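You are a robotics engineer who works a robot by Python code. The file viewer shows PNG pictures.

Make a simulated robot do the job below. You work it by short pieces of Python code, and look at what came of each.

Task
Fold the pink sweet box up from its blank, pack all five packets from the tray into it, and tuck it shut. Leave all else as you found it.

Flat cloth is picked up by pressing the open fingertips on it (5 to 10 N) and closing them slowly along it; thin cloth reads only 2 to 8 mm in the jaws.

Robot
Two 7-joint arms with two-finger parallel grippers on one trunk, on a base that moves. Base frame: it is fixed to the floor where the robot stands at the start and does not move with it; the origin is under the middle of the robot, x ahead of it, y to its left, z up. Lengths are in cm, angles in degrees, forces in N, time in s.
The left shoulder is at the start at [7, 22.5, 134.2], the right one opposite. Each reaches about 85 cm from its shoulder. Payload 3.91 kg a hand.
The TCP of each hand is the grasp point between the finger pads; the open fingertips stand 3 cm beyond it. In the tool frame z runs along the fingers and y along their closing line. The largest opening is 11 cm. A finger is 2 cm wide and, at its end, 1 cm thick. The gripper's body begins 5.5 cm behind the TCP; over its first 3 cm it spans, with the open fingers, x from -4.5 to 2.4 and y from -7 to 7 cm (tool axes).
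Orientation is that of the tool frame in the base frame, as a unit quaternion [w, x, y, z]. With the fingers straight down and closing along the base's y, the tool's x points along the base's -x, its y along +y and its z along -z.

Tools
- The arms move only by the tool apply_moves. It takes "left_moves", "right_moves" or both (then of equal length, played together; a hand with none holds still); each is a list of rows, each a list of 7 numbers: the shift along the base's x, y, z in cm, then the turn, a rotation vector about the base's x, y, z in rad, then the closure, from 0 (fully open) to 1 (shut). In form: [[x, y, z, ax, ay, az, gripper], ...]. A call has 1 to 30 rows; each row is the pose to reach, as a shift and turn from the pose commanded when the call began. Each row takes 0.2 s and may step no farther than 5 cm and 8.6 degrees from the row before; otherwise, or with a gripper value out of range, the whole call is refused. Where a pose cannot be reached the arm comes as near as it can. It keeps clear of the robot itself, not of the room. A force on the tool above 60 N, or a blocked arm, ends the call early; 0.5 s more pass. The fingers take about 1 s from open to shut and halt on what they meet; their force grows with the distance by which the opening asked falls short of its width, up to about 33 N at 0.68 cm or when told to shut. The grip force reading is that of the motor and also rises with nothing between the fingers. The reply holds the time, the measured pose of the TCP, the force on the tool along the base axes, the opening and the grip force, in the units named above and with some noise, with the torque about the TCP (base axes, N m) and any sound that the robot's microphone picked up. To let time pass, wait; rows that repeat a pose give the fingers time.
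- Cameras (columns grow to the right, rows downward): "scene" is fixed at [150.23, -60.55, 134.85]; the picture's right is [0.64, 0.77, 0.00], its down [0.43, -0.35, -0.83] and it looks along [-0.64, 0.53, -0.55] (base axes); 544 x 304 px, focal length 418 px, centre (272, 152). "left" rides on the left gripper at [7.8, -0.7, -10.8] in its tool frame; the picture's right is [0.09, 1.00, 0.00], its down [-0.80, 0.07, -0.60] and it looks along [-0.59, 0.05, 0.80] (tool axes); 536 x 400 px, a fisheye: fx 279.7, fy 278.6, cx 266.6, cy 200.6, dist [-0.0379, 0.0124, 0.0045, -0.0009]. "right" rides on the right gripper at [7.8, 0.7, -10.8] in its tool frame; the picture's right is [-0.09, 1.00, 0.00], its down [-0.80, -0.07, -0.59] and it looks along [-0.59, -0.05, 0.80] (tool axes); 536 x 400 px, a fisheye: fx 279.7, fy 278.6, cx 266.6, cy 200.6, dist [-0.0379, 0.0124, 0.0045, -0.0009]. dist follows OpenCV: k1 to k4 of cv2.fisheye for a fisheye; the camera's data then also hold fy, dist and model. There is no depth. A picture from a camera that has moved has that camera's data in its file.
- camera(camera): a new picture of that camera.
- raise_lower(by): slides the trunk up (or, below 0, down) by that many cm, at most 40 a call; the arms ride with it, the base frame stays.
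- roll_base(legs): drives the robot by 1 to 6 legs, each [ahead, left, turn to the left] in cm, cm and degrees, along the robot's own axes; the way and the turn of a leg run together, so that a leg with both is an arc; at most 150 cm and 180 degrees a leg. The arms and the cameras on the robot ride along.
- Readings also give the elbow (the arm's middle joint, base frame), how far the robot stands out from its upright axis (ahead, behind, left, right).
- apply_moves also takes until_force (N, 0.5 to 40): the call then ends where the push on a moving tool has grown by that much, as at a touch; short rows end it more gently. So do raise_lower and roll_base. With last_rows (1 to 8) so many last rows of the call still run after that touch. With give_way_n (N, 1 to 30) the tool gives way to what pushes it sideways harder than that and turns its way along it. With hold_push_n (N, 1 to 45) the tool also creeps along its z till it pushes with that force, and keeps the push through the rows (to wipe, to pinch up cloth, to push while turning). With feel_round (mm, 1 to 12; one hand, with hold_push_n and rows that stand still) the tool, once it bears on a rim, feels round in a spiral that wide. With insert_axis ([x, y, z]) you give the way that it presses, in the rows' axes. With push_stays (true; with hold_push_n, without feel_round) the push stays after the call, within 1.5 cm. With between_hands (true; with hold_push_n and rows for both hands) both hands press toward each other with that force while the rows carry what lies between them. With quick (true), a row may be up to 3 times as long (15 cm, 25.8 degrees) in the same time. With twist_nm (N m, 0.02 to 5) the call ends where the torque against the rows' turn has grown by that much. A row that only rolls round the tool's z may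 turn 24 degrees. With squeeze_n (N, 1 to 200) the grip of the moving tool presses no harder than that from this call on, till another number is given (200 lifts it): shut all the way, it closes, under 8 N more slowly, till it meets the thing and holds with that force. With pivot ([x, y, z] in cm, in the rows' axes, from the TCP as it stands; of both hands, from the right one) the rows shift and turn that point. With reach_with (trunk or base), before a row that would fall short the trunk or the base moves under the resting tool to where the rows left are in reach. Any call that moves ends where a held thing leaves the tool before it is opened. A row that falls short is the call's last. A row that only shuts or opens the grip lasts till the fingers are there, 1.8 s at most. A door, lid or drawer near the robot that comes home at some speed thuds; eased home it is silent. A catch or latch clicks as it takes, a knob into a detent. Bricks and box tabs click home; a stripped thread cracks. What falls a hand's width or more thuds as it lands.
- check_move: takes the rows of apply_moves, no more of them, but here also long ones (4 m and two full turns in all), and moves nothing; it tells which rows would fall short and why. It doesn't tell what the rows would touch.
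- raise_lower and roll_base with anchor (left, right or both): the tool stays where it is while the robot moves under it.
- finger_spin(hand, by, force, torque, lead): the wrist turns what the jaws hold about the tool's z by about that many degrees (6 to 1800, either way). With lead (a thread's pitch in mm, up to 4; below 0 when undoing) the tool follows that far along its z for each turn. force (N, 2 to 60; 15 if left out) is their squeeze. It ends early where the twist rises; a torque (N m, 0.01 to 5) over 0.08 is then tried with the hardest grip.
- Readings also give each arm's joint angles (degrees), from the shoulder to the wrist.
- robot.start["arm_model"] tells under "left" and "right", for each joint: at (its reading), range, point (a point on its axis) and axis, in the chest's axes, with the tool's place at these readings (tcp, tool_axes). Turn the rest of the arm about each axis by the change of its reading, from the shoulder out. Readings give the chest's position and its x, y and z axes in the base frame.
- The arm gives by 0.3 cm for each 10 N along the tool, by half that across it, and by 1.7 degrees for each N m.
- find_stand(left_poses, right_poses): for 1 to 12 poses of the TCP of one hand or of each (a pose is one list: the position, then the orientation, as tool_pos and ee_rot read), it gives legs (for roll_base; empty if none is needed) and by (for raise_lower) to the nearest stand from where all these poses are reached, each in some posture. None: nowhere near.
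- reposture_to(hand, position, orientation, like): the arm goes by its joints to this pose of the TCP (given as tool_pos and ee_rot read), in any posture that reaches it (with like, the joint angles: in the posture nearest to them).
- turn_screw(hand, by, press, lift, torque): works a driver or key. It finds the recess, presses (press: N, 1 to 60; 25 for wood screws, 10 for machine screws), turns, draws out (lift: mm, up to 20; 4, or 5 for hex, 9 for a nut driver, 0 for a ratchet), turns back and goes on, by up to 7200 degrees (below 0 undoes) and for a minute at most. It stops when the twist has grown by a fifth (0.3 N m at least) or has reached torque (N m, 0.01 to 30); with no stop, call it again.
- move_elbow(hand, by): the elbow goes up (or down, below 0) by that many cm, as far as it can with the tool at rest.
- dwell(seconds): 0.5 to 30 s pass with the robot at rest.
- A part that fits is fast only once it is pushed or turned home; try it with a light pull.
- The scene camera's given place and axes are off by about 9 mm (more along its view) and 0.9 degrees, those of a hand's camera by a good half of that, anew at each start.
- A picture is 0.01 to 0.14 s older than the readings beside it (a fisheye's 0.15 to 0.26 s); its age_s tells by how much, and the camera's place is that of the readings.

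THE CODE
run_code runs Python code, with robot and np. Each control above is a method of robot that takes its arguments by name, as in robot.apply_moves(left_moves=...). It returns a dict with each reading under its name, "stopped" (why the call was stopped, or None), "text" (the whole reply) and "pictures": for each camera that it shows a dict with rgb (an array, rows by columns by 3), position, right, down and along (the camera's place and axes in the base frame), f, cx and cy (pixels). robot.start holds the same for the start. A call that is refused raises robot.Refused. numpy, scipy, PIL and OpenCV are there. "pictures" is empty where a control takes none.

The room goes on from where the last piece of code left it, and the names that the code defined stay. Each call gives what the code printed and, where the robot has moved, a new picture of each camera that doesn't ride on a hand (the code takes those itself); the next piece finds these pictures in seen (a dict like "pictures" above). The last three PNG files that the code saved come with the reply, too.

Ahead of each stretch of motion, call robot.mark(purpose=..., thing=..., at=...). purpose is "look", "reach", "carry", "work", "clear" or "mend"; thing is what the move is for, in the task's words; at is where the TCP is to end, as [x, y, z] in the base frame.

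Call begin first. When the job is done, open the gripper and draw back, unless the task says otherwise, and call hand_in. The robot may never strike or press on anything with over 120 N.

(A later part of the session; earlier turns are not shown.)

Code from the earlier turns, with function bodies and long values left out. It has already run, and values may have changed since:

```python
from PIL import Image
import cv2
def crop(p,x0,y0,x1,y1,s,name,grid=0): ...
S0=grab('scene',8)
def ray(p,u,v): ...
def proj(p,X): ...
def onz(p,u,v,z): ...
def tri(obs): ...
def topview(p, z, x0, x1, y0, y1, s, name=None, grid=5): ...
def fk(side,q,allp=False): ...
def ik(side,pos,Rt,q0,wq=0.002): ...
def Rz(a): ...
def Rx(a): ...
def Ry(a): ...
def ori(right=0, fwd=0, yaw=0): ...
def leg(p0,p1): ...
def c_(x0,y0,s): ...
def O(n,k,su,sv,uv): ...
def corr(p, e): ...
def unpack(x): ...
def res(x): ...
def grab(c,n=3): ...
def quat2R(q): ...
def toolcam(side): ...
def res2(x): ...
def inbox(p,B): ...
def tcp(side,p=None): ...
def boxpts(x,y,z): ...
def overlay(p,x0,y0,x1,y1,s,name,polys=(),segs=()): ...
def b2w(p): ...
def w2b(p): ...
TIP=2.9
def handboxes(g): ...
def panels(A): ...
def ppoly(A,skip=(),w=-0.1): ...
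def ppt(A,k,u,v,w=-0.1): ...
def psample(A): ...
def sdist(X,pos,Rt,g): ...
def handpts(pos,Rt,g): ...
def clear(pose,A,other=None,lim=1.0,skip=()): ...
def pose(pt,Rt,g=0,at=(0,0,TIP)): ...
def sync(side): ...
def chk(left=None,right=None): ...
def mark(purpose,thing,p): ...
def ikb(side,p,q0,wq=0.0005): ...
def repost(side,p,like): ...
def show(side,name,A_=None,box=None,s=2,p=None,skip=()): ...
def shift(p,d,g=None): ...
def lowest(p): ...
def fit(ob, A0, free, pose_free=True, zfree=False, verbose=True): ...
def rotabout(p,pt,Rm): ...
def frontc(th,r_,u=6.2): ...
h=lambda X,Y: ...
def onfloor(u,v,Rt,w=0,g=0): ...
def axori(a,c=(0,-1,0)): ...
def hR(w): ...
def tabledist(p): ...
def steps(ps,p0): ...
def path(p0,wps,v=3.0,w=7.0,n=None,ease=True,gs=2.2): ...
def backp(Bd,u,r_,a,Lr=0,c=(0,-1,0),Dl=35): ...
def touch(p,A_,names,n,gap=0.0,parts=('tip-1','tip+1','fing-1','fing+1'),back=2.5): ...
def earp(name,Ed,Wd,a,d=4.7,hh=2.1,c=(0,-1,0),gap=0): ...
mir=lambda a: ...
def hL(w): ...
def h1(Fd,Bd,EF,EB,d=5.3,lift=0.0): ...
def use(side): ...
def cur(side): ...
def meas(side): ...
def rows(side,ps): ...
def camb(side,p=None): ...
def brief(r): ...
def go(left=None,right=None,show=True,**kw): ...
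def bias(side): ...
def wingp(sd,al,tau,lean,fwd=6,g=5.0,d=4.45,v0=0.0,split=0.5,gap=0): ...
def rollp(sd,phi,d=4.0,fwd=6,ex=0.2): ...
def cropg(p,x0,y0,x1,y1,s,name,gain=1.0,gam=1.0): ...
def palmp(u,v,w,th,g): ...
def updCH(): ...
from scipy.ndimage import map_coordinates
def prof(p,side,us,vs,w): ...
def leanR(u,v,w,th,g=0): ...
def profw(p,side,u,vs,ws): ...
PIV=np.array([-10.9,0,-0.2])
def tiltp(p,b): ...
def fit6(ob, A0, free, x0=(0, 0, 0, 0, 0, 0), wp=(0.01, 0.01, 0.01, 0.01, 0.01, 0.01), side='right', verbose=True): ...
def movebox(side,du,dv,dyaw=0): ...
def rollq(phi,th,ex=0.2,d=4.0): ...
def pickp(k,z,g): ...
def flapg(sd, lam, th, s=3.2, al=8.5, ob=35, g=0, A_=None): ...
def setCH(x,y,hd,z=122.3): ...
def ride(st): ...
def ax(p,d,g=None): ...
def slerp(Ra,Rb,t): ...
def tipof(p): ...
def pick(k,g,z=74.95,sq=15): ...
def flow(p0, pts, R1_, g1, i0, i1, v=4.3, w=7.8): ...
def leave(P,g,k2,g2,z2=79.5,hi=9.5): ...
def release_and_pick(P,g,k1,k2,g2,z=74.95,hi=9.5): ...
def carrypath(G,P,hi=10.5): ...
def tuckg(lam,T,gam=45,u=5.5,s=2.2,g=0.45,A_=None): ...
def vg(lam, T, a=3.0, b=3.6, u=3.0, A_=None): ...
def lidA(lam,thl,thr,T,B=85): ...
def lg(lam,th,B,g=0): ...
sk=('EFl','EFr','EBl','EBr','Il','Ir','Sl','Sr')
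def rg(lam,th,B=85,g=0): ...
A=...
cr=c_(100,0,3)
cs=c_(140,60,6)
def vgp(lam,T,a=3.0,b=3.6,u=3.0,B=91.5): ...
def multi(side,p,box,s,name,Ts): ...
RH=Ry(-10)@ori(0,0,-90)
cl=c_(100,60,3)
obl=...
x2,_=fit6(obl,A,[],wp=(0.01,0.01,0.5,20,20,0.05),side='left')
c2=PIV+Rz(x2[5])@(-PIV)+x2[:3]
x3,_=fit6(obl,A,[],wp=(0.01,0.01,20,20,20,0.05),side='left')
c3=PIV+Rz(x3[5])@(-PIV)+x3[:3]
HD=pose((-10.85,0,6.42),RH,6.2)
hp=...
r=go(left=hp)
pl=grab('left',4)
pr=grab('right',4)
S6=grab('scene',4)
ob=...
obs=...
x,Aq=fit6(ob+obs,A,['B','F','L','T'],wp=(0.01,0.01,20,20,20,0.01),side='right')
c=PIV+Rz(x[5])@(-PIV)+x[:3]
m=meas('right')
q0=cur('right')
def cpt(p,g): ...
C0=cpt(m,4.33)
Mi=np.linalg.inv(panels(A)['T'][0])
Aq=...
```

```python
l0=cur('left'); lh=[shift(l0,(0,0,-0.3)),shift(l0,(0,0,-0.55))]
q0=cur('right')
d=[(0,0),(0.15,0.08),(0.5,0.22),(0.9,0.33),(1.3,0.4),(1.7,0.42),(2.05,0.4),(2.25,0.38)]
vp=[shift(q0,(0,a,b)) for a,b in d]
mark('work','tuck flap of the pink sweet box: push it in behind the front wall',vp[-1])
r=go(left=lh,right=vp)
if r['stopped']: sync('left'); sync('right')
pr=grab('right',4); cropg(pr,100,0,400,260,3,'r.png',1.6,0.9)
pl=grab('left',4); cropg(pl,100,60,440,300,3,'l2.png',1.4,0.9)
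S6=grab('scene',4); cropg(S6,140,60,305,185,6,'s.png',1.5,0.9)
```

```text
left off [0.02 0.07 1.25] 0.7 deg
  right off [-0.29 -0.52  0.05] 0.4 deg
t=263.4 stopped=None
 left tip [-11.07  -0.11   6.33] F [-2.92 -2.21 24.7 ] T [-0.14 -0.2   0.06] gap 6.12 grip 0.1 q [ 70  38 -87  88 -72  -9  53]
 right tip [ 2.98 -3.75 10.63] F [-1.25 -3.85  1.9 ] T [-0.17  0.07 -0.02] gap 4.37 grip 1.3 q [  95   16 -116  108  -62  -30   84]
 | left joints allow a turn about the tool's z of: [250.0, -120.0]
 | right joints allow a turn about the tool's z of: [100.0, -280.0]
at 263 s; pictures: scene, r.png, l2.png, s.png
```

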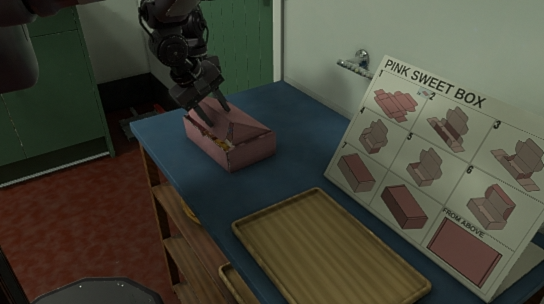

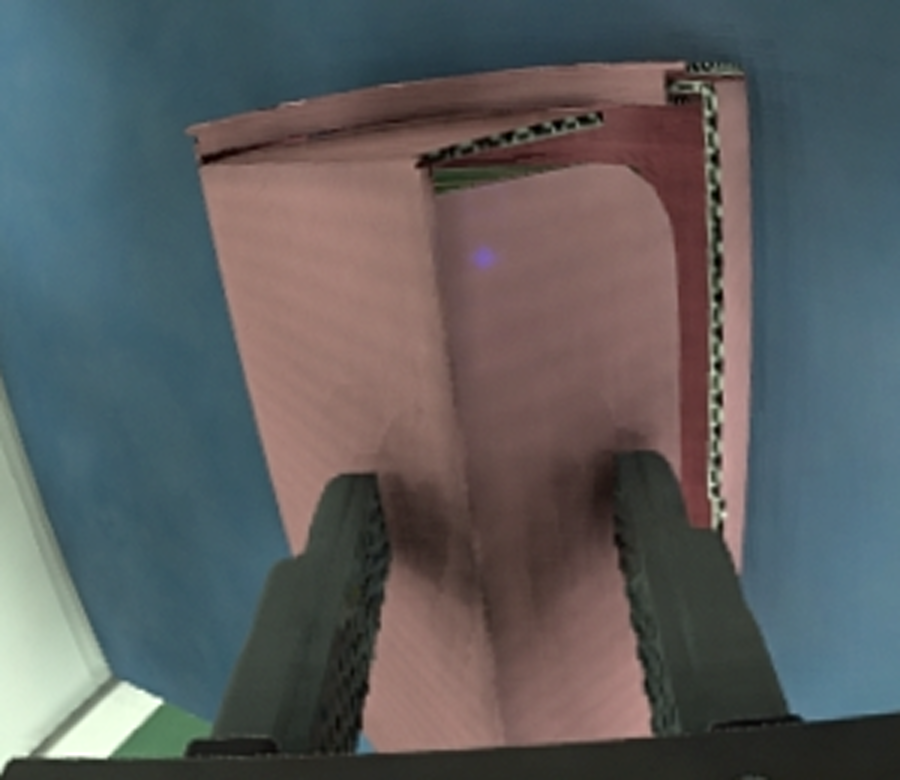

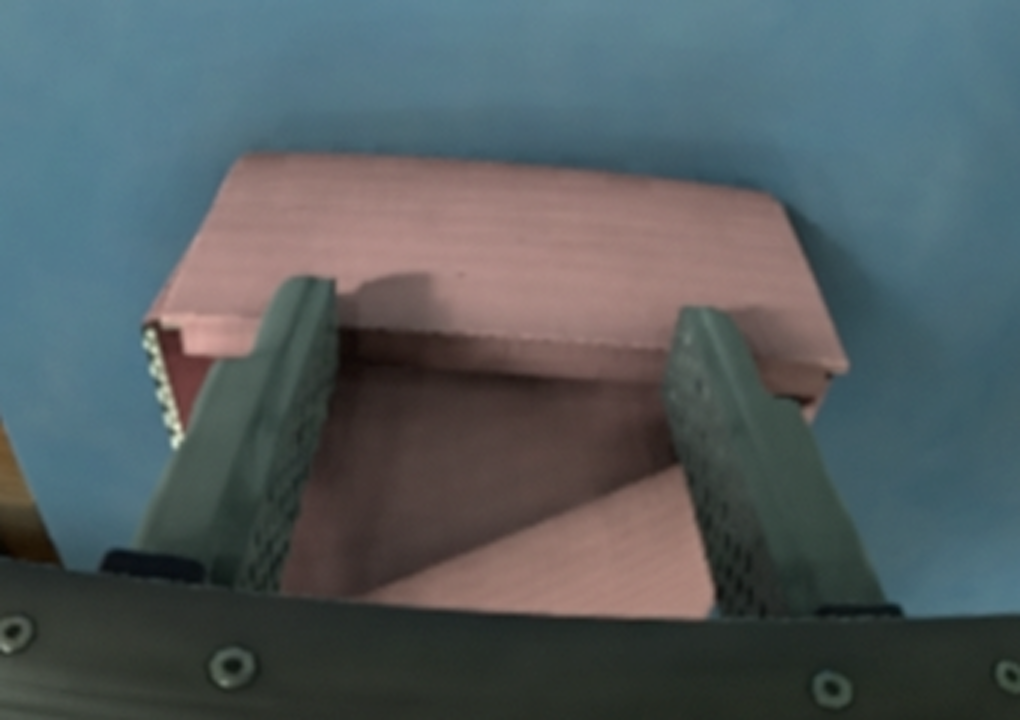

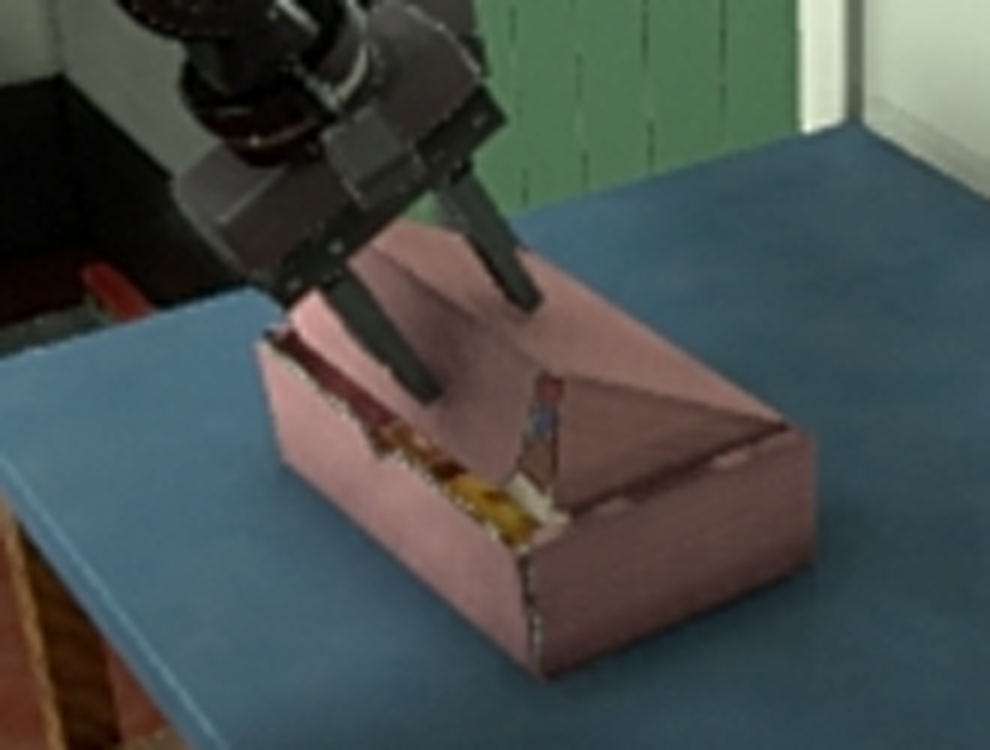

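```python
ob=[('right',pr,'Or',17.1,6.8,cr(187,131),-0.2),('right',pr,'Or',17.1,-6.8,cr(686,65),-0.2),('right',pr,'Or',10.8,-6.8,cr(745,68),-0.2),('right',pr,'F',10.5,-12.95,cr(711,90),-0.1),('right',pr,'L',9.7,12.95,cr(200,164),-0.2),('right',pr,'L',9.7,25.75,cr(423,165),-0.1),('right',pr,'Dr',15.1,23.36,cr(603,119),-0.1),('right',pr,'T',6.3,31.55,cr(678,275),-0.2)]
x,Aq=fit6(ob,{**A,'T':95},['B','L','T'],wp=(0.1,0.1,20,20,20,0.5),side='right'); c=PIV+Rz(x[5])@(-PIV)+x[:3]; print(c)
A.update(Aq); lam=A['L']+A['B']-90; print(lam)
hinge=(panels(A)['L'][0]@np.array([0,12.95,-0.1,1]))[:3]+c
m=shift(meas('right'),(0,0,0),4.35); q0=cur('right'); print(hinge)
for da in(0,3,6,9,11,13,15):
    Aq={**A,'L':A['L']+da}; p=shift(rotabout(m,hinge,Rx(da)),-c); print(da,(panels(Aq)['T'][0]@np.array([0,31.55,-0.2,1]))[1:3],clear(p,Aq,lim=1.5))
```

```text
pose [ 0.01  0.18 -0.01  0.    0.   -0.03] {'B': 91.4, 'L': 59.4, 'T': 99.7}
[[0.0, -0.6], [-0.8, 0.8], [0.4, -0.0], [0.3, -1.1], [-0.5, 1.2], [0.1, -0.2], [0.2, -0.9], [-0.2, 5.6]]
[ 0.01  0.17 -0.01]
60.80000000000001
[0.01 6.7  6.15]
0 [-6.68  6.98] ['L/tip-1 0.4', 'T/tip+1 0.3']
3 [-6.7   6.29] ['L/tip-1 0.4', 'T/tip+1 0.3']
6 [-6.69  5.59] ['L/tip-1 0.4', 'T/tip+1 0.3']
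9 [-6.64  4.9 ] ['F/tip+1 0.9', 'L/tip-1 0.4', 'T/tip+1 0.3']
11 [-6.59  4.44] ['F/tip+1 0.4', 'L/tip-1 0.4', 'T/tip+1 0.3']
13 [-6.52  3.99] ['F/tip+1 0.0', 'L/tip-1 0.4', 'T/tip+1 0.3']
15 [-6.44  3.53] ['F/tip+1 -0.3', 'L/tip-1 0.4', 'T/tip+1 0.3']
at 263 s; pictures: none, as the robot has not moved
```

```python
q0=cur('right')
vp=[rotabout(q0,hinge,Rx(a)) for a in(1.2,3.5,6,8.3,10,10.6)]
mark('work','tuck flap of the pink sweet box: tuck it in',vp[-1])
r=go(right=vp)
if r['stopped']: sync('left'); sync('right')
pr=grab('right',4); cropg(pr,100,0,400,260,3,'r.png',1.6,0.9)
S6=grab('scene',4); cropg(S6,140,60,305,185,6,'s.png',1.5,0.9)
```

```text
right off [-0.11 -0.32  0.02] 0.3 deg
t=265.0 stopped=None
 left tip [-11.07  -0.11   6.33] F [-2.91 -2.31 23.9 ] T [-0.14 -0.15  0.07] gap 6.12 grip 0.1 q [ 70  38 -87  88 -72  -9  53]
 right tip [ 3.01 -4.35  8.69] F [ 0.15 -3.7   3.3 ] T [-0.05  0.02  0.02] gap 4.42 grip 2.2 q [  91   13 -122  110  -59  -47   89]
 | right joints allow a turn about the tool's z of: [290.0, -280.0]
at 265 s; pictures: scene, r.png, s.png
```

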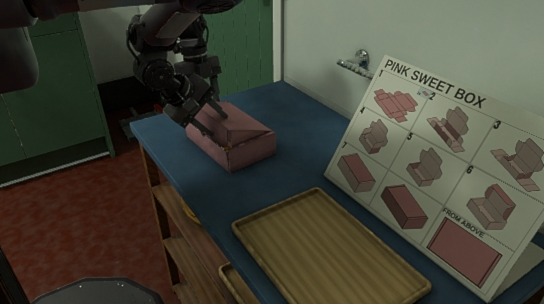

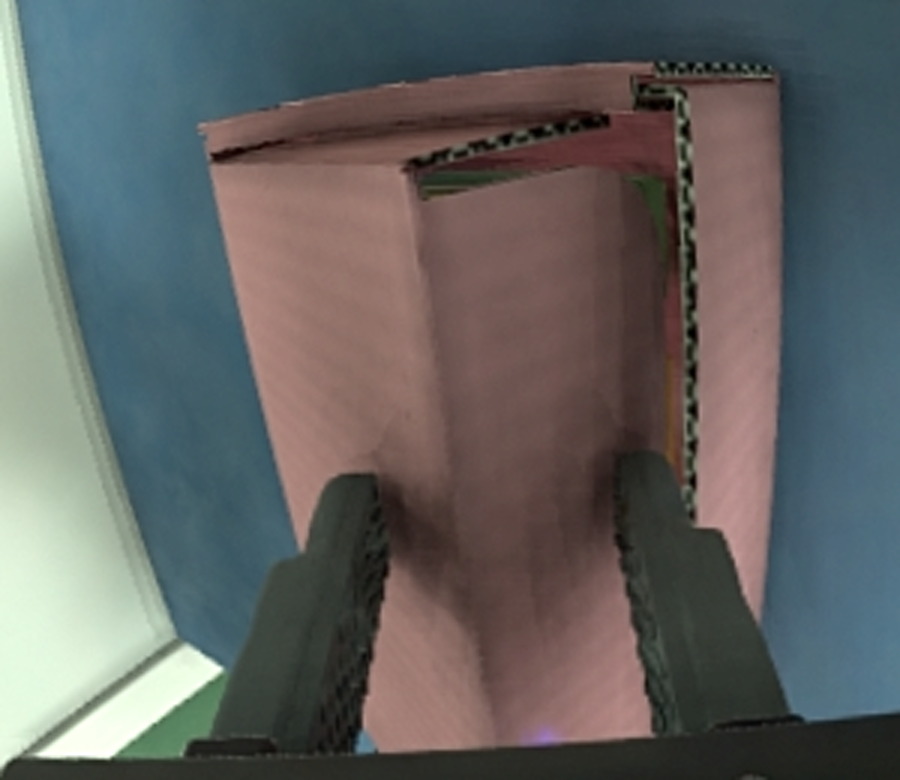

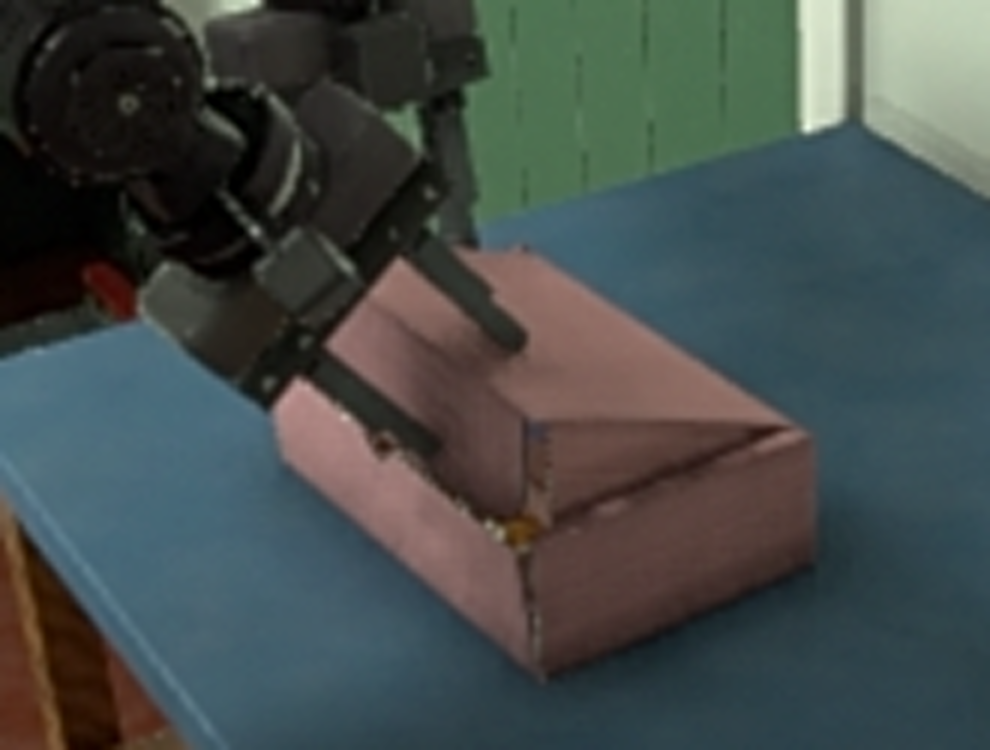

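```python
q0=cur('right'); bt=q0[0]+q0[1]@np.array([0,-q0[2]/2,TIP]); le0=np.degrees(np.arctan2(q0[1][1,2],-q0[1][2,2])); print(bt,le0,np.linalg.norm((bt-hinge)[1:]))
RV=ori(0,0,90); vp=[]
for lam,le,g,off in[(71.4,33,4.4,0.35),(72,25.5,4.7,0.3),(73.5,17.5,5.1,0.25),(76,10,5.5,0.2),(79,4,5.8,0.15),(82.5,1,5.8,0.1),(86,0,5.8,0.05),(89,0,5.8,0),(91.5,0,5.8,0),(93.2,0,5.8,0),(94.2,0,5.8,0),(94.2,0,5.8,0)]:
    a=np.radians(lam); pt=hinge+9.9*np.array([0,-np.sin(a),np.cos(a)])+(0.1+off)*np.array([0,np.cos(a),np.sin(a)]); pt[0]=bt[0]-0.3*(lam-71)/20
    p=pose(pt,Rx(le)@RV,g,at=(0,-g/2,TIP)); vp.append(p)
    print(lam,pt,clear(shift(p,-c),{**A,'L':min(lam,91.5)+90-A['B'],'T':88},lim=1.0,skip=('L',)))
print(steps(vp,q0)); t=robot.check_move(right_moves=rows('right',vp))['text']; print(t)
if 'every row' in t and steps(vp,q0)[1]<8.5:
    mark('work','lid of the pink sweet box: press it shut',vp[-1])
    r=go(right=vp)
    if r['stopped']: sync('left'); sync('right')
    pr=grab('right',4); cropg(pr,0,0,536,400,2,'r.png',1.4,0.9)
    pl=grab('left',4); cropg(pl,100,60,440,300,3,'l2.png',1.4,0.9)
    S6=grab('scene',4); cropg(S6,140,60,305,185,6,'s.png',1.5,0.9)
```

```text
[ 3.25 -2.35  9.93] 37.773287820501096 9.807684669113549
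71.4 [ 3.24 -2.54  9.74] ['F/tip+1 0.7', 'T/tip+1 -0.3']
72 [ 3.23 -2.59  9.59] ['T/tip+1 0.3']
73.5 [ 3.21 -2.7   9.3 ] []
76 [ 3.17 -2.84  8.84] []
79 [ 3.13 -2.97  8.29] []
82.5 [ 3.08 -3.09  7.64] []
86 [ 3.02 -3.17  6.99] []
89 [ 2.98 -3.2   6.43] []
91.5 [ 2.94 -3.2   6.  ] []
93.2 [ 2.92 -3.19  5.7 ] []
94.2 [ 2.9  -3.18  5.53] []
94.2 [ 2.9  -3.18  5.53] []
(np.float64(0.6020802542530543), np.float64(8.000000000000004))
every row is in reach
  right off [-0.1  -0.16  0.63] 0.7 deg
t=267.5 stopped=None
 left tip [-11.07  -0.1    6.33] F [-2.83 -1.91 23.7 ] T [-0.16 -0.11  0.03] gap 6.12 grip 0.0 q [ 71  38 -87  89 -72  -9  53]
 right tip [ 2.89 -6.06  6.08] F [ 2.66 -1.5  12.2 ] T [ 0.33 -0.09 -0.11] gap 5.77 grip 0.0 q [  90   11 -114   89  -65    0   72]
 | right joints allow a turn about the tool's z of: [110.0, -260.0]
at 268 s; pictures: scene, r.png, l2.png, s.png
```

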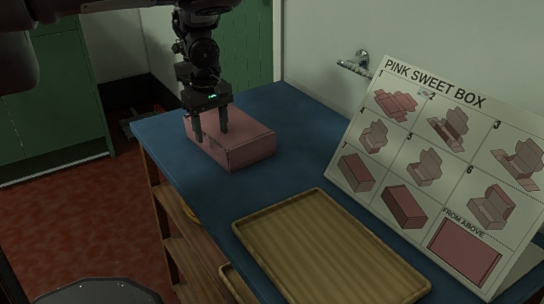

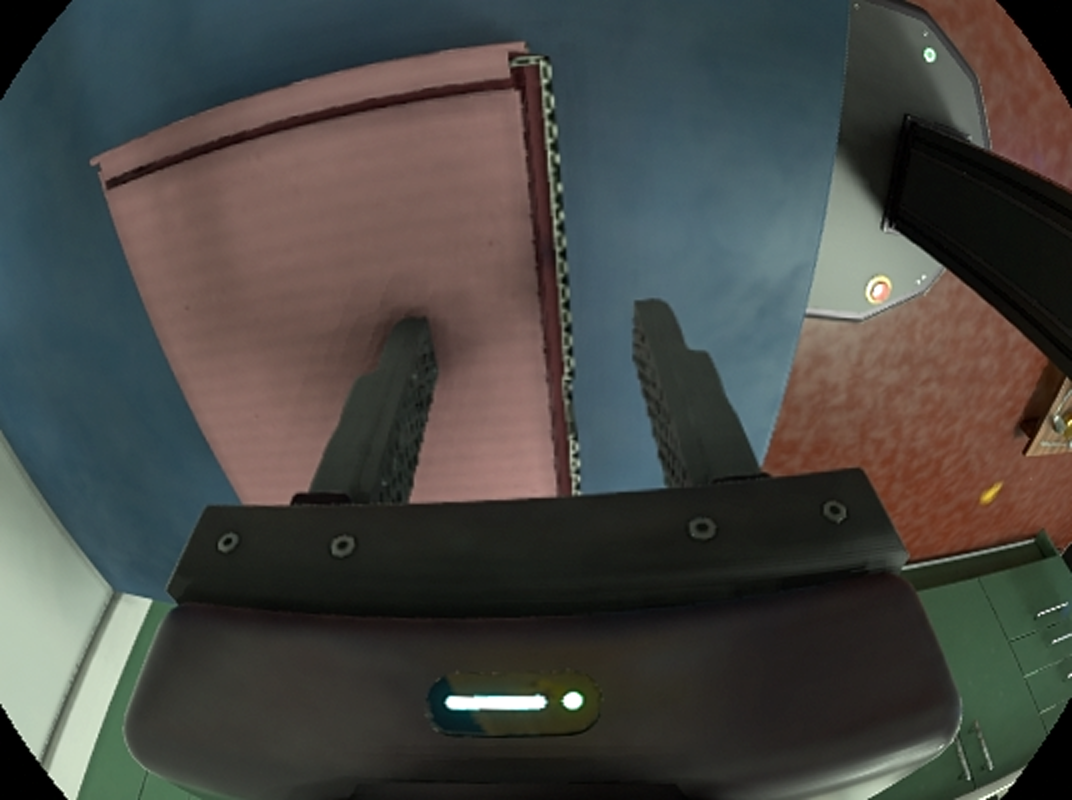

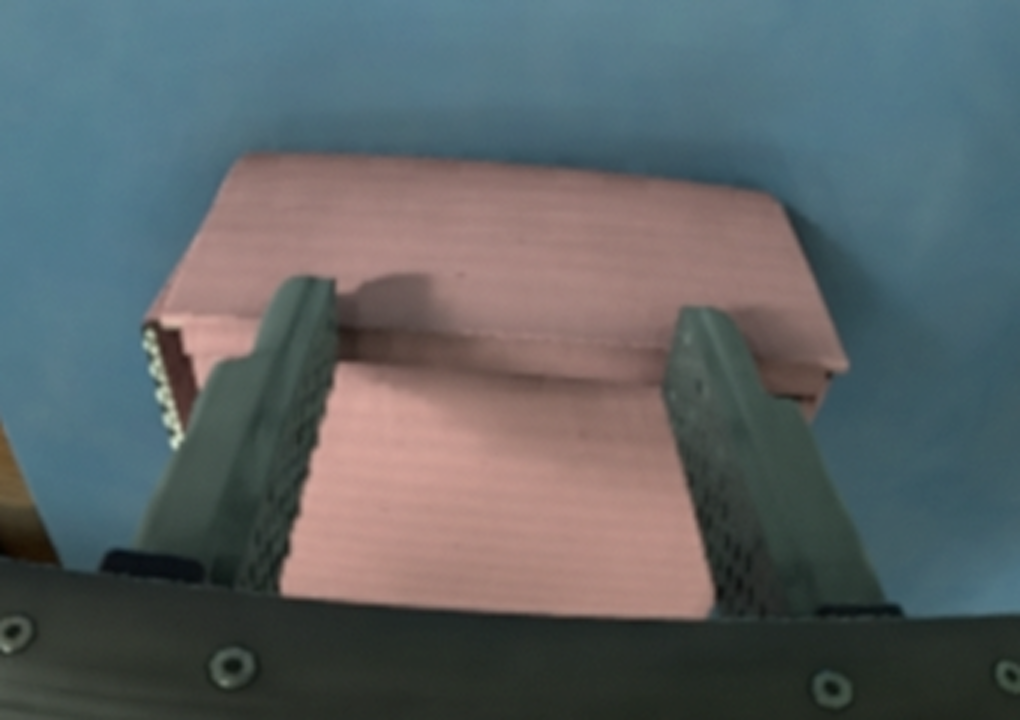

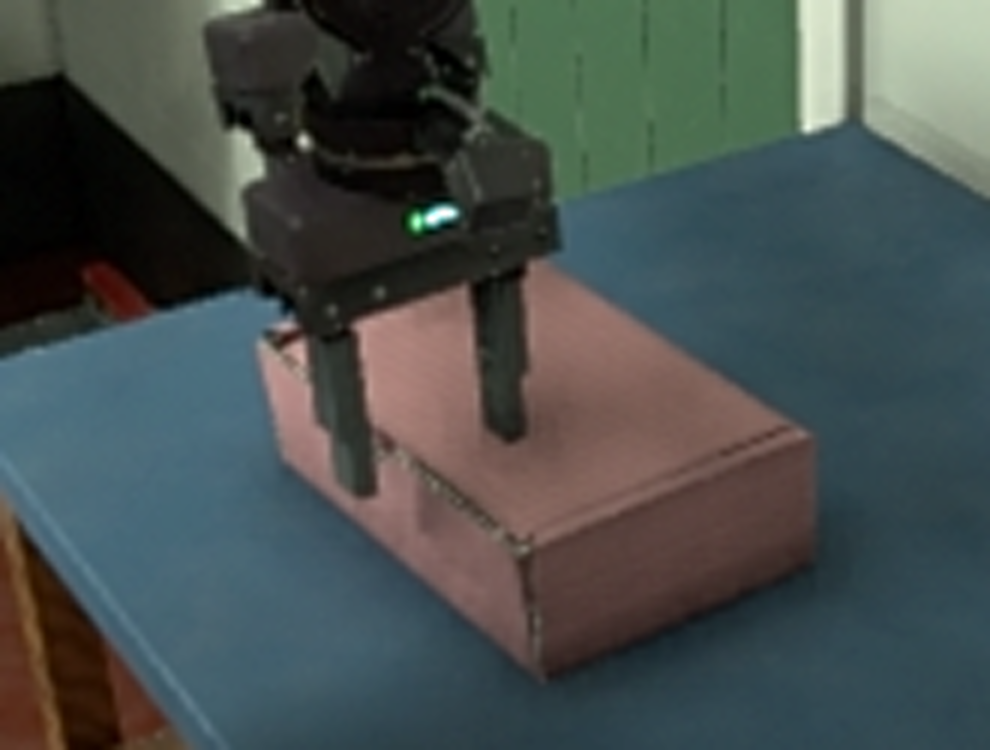

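```python
use('left'); l0=cur('left'); le_=pose((-18,-4,19),l0[1],11)
lw=path(l0,[shift(l0,(0,0,2.2)),shift(l0,(-1.5,-0.5,6),8),le_],v=3.0,n=9)
use('right'); q0=cur('right'); re_=pose((13,-7,19),Ry(8)@q0[1],11)
rw=path(q0,[shift(q0,(0,0,1.8)),shift(q0,(1.5,0,5.5),8),re_],v=3.0,n=9)
print(steps(lw,l0),steps(rw,q0))
t=robot.check_move(left_moves=rows('left',lw),right_moves=rows('right',rw))['text']; print(t)
if 'every row' in t:
    use('right'); mark('clear','pink sweet box',re_)
    r=go(left=lw,right=rw)
    pr=grab('right',4); cropg(pr,0,0,536,400,2,'r.png',1.4,0.9); PRa=pr
    pl=grab('left',4); cropg(pl,0,0,536,400,2,'l.png',1.3,0.9); PLa=pl
    S7=grab('scene',4); cropg(S7,140,60,305,185,6,'s.png',1.5,0.9)
```

```text
(np.float64(2.1527455617506965), np.float64(7.710996718691822e-16)) (np.float64(2.316627826929766), np.float64(2.2257678309090565))
every row is in reach
  left off [-0.19 -0.1  -0.06] 0.2 deg
  right off [-0.17 -0.01  0.11] 0.2 deg
t=269.8 stopped=None
 left tip [-18.23  -4.22  18.98] F [-0.11  0.3   0.9 ] T [ 0.01  0.02 -0.01] gap 10.81 grip 0.0 q [ 101   56 -104  113  -74    8   64]
 right tip [12.81 -7.04 19.  ] F [-0.21  0.29  0.  ] T [-0.02 -0.02 -0.01] gap 10.75 grip 0.1 q [ 104   40 -107  109  -72   11   63]
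 | left joints allow a turn about the tool's z of: [240.0, -110.0]
 | right joints allow a turn about the tool's z of: [110.0, -250.0]
at 270 s; pictures: scene, r.png, l.png, s.png
```

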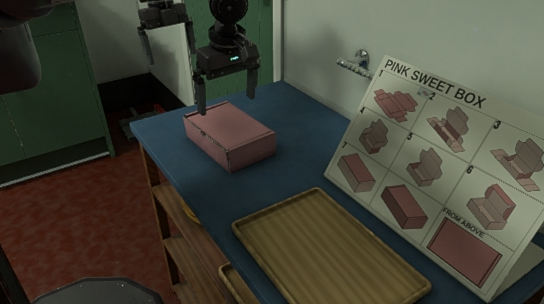

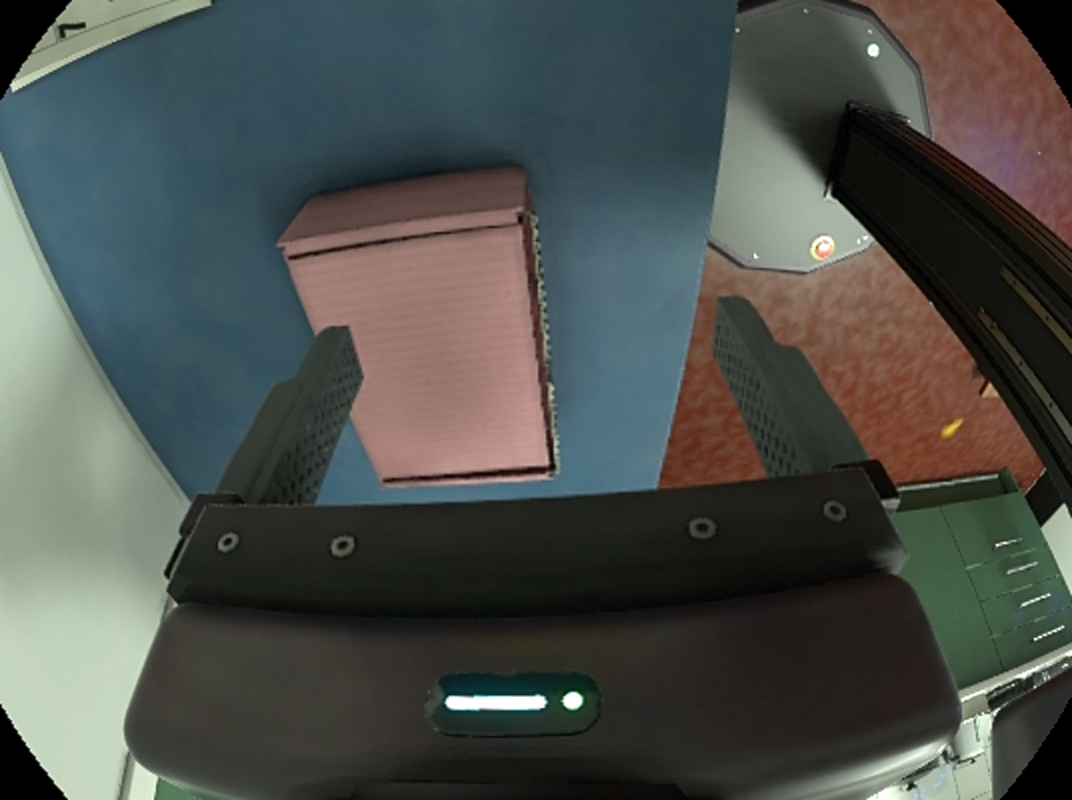

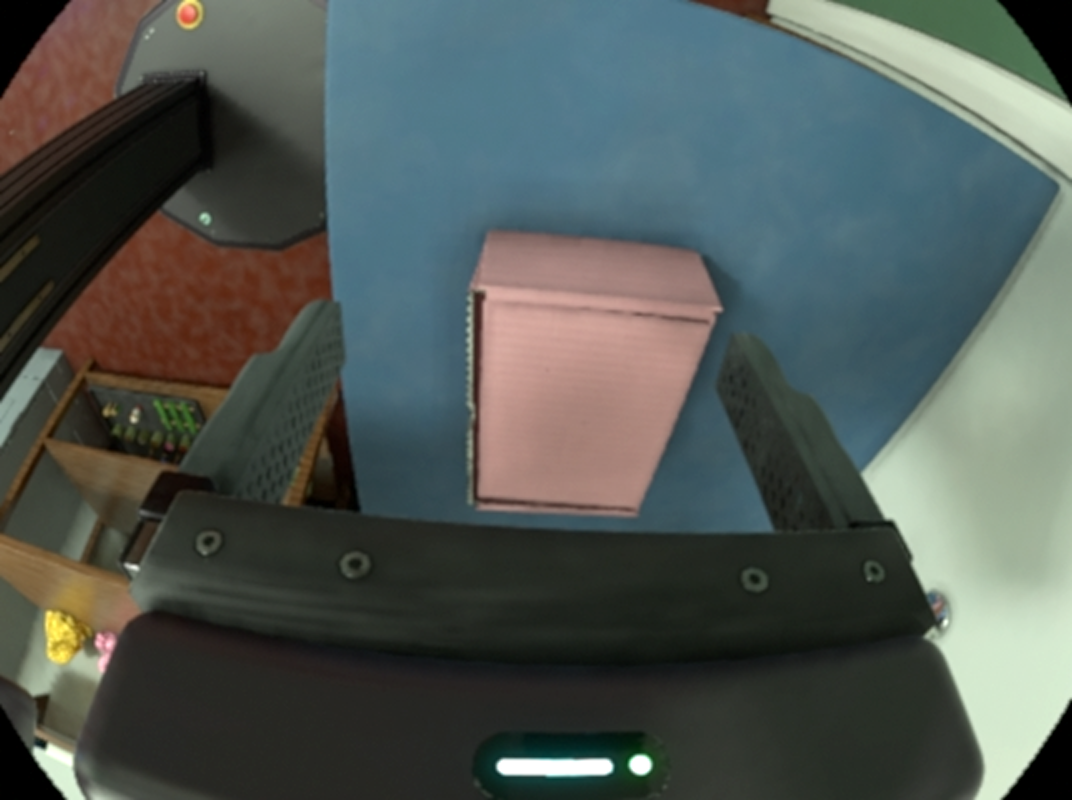

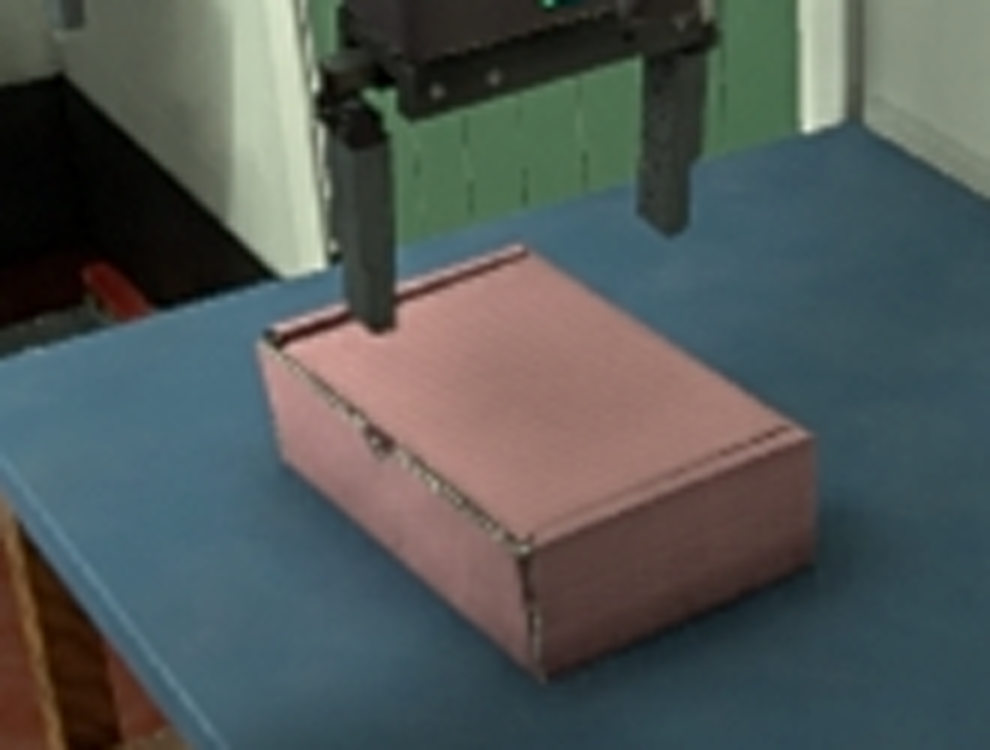

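```python
r=robot.dwell(seconds=6); print(r['text'].split('\n')[0],[l for l in r['text'].split('\n') if 'heard' in l])
pr=grab('right',4); S8=grab('scene',4)
a=cv2.resize(PRa['rgb'][75:250,130:290],None,fx=3.2,fy=3.2,interpolation=cv2.INTER_CUBIC); b=cv2.resize(pr['rgb'][75:250,130:290],None,fx=3.2,fy=3.2,interpolation=cv2.INTER_CUBIC)
Image.fromarray(np.clip(np.hstack([a,b])*1.4,0,255).astype(np.uint8)).save('r.png')
a=cv2.resize(S7['rgb'][90:180,175:285],None,fx=5,fy=5,interpolation=cv2.INTER_CUBIC); b=cv2.resize(S8['rgb'][90:180,175:285],None,fx=5,fy=5,interpolation=cv2.INTER_CUBIC)
Image.fromarray(np.clip(np.hstack([a,b])*1.6,0,255).astype(np.uint8)).save('s.png')
a=cv2.resize(S0['rgb'],None,fx=1.5,fy=1.5); b=cv2.resize(S8['rgb'],None,fx=1.5,fy=1.5)
Image.fromarray(np.clip(np.vstack([a,b])*1.3,0,255).astype(np.uint8)).save('s2.png')
```

```text
clock: 275.8 []
at 276 s; pictures: scene, r.png, s.png, s2.png
```

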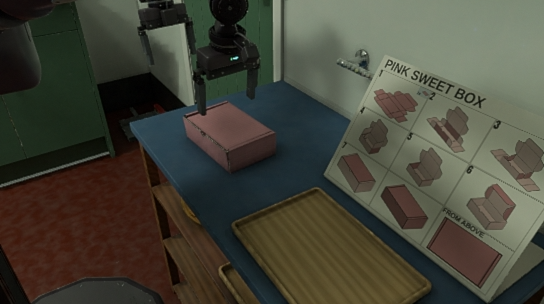

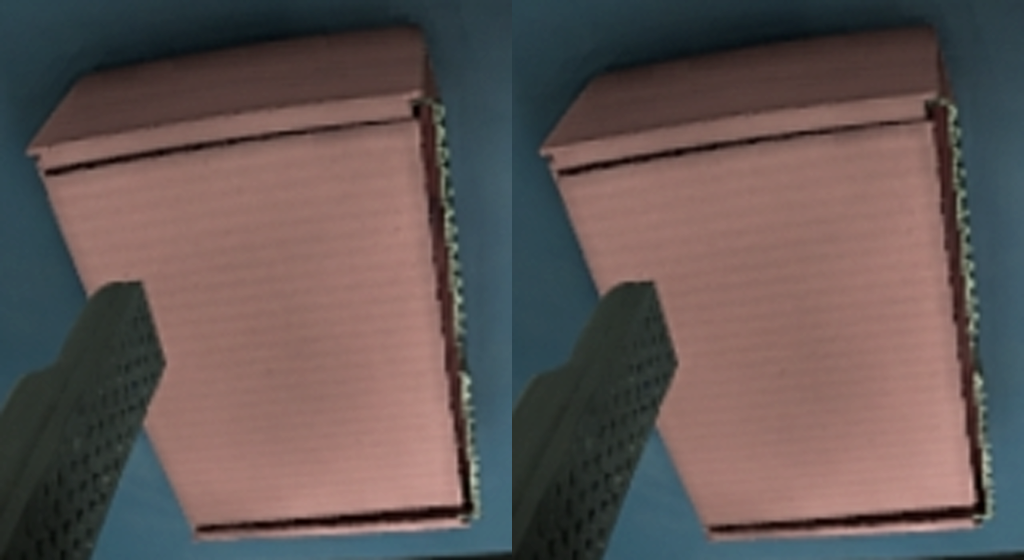

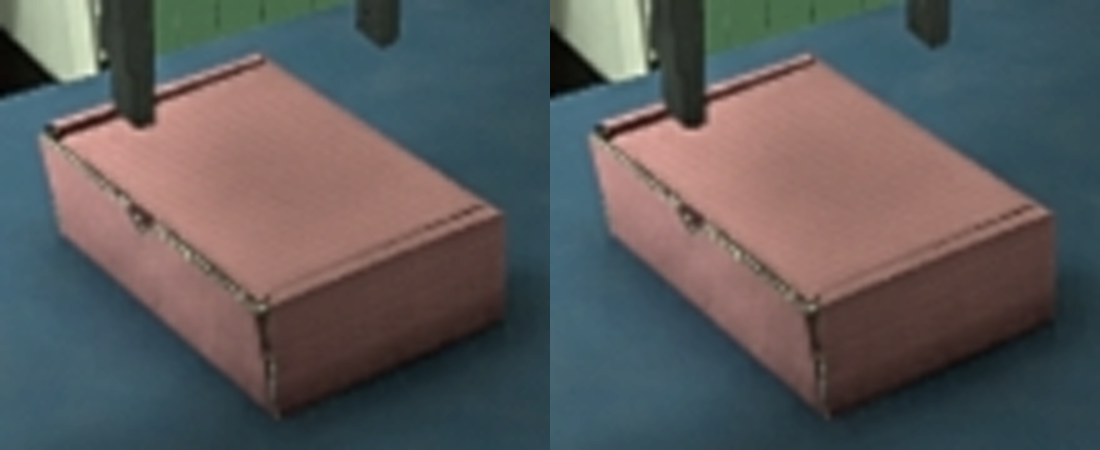

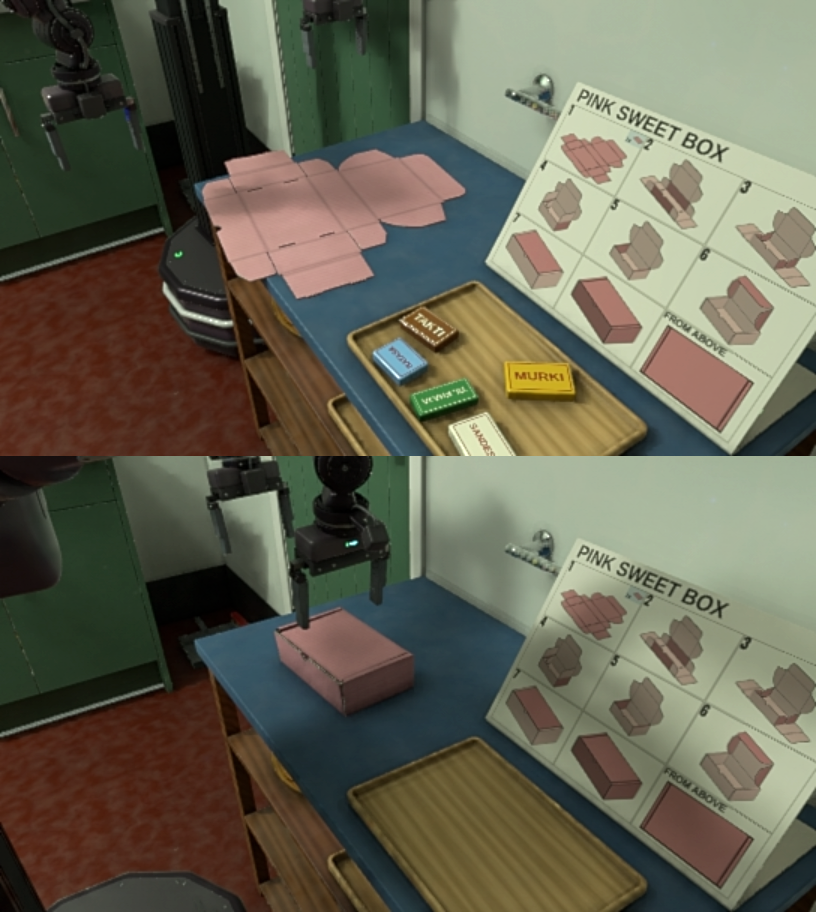

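```python
def edge(p):
    pb=camb('right',p); out=[]
    for u0,u1 in[(9.0,10.6),(-10.6,-9.0)]:
        us=np.arange(u0,u1,0.02); U,V=np.meshgrid(us,np.arange(-5.5,-3.5,0.05)); q=proj(pb,np.stack([U,V,np.full_like(U,6.27)],-1))
        y=map_coordinates(p['rgb'][...,0].astype(float),[q[...,1],q[...,0]],order=3).mean(0); base=np.percentile(y,80)
        out.append(np.clip(base-y,0,None).sum()*0.02/(base-20))
    return np.round(out,3)
print('dark gap width right,left: before',edge(PRa),'after',edge(pr))
cr=c_(130,75,3.2)
ob=[('right',pr,'Or',17.1,6.8,cr(539-512,152),-0.2),('right',pr,'Or',17.1,-6.8,cr(938-512,90),-0.2),('right',pr,'Or',10.8,-6.8,cr(932-512,24),-0.2),('right',pr,'Or',10.8,6.8,cr(592-512,76),-0.2),('right',pr,'F',10.5,-12.95,cr(952-512,103),-0.1),('right',pr,'L',9.7,12.95,cr(557-512,177),-0.2),('right',pr,'L',9.7,25.75,cr(932-512,123),-0.2),('right',pr,'L',-9.7,25.75,cr(975-512,505),-0.2),('right',pr,'F',-10.5,-12.95,cr(988-512,518),-0.1)]
x,Aq=fit6(ob,{**A,'L':89,'B':91.4},['F','L'],wp=(0.01,0.01,20,20,20,0.01),side='right'); print('lid from vertical',Aq['L']+Aq['B']-90)
```

```text
dark gap width right,left: before [0.29 0.82] after [0.28 0.85]
pose [ 0.12  0.09  0.01  0.01 -0.01  0.41] {'F': 85.5, 'L': 90.3}
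[[0.6, -0.6], [-0.4, 0.5], [1.6, -0.0], [1.7, -0.3], [-0.7, -0.6], [0.2, 0.5], [-2.5, -0.2], [-1.2, 0.2], [1.2, 0.3]]
lid from vertical 91.69999999999999
at 276 s; pictures: none, as the robot has not moved
```

Request:
hand_in()

```text
Handed in.
```

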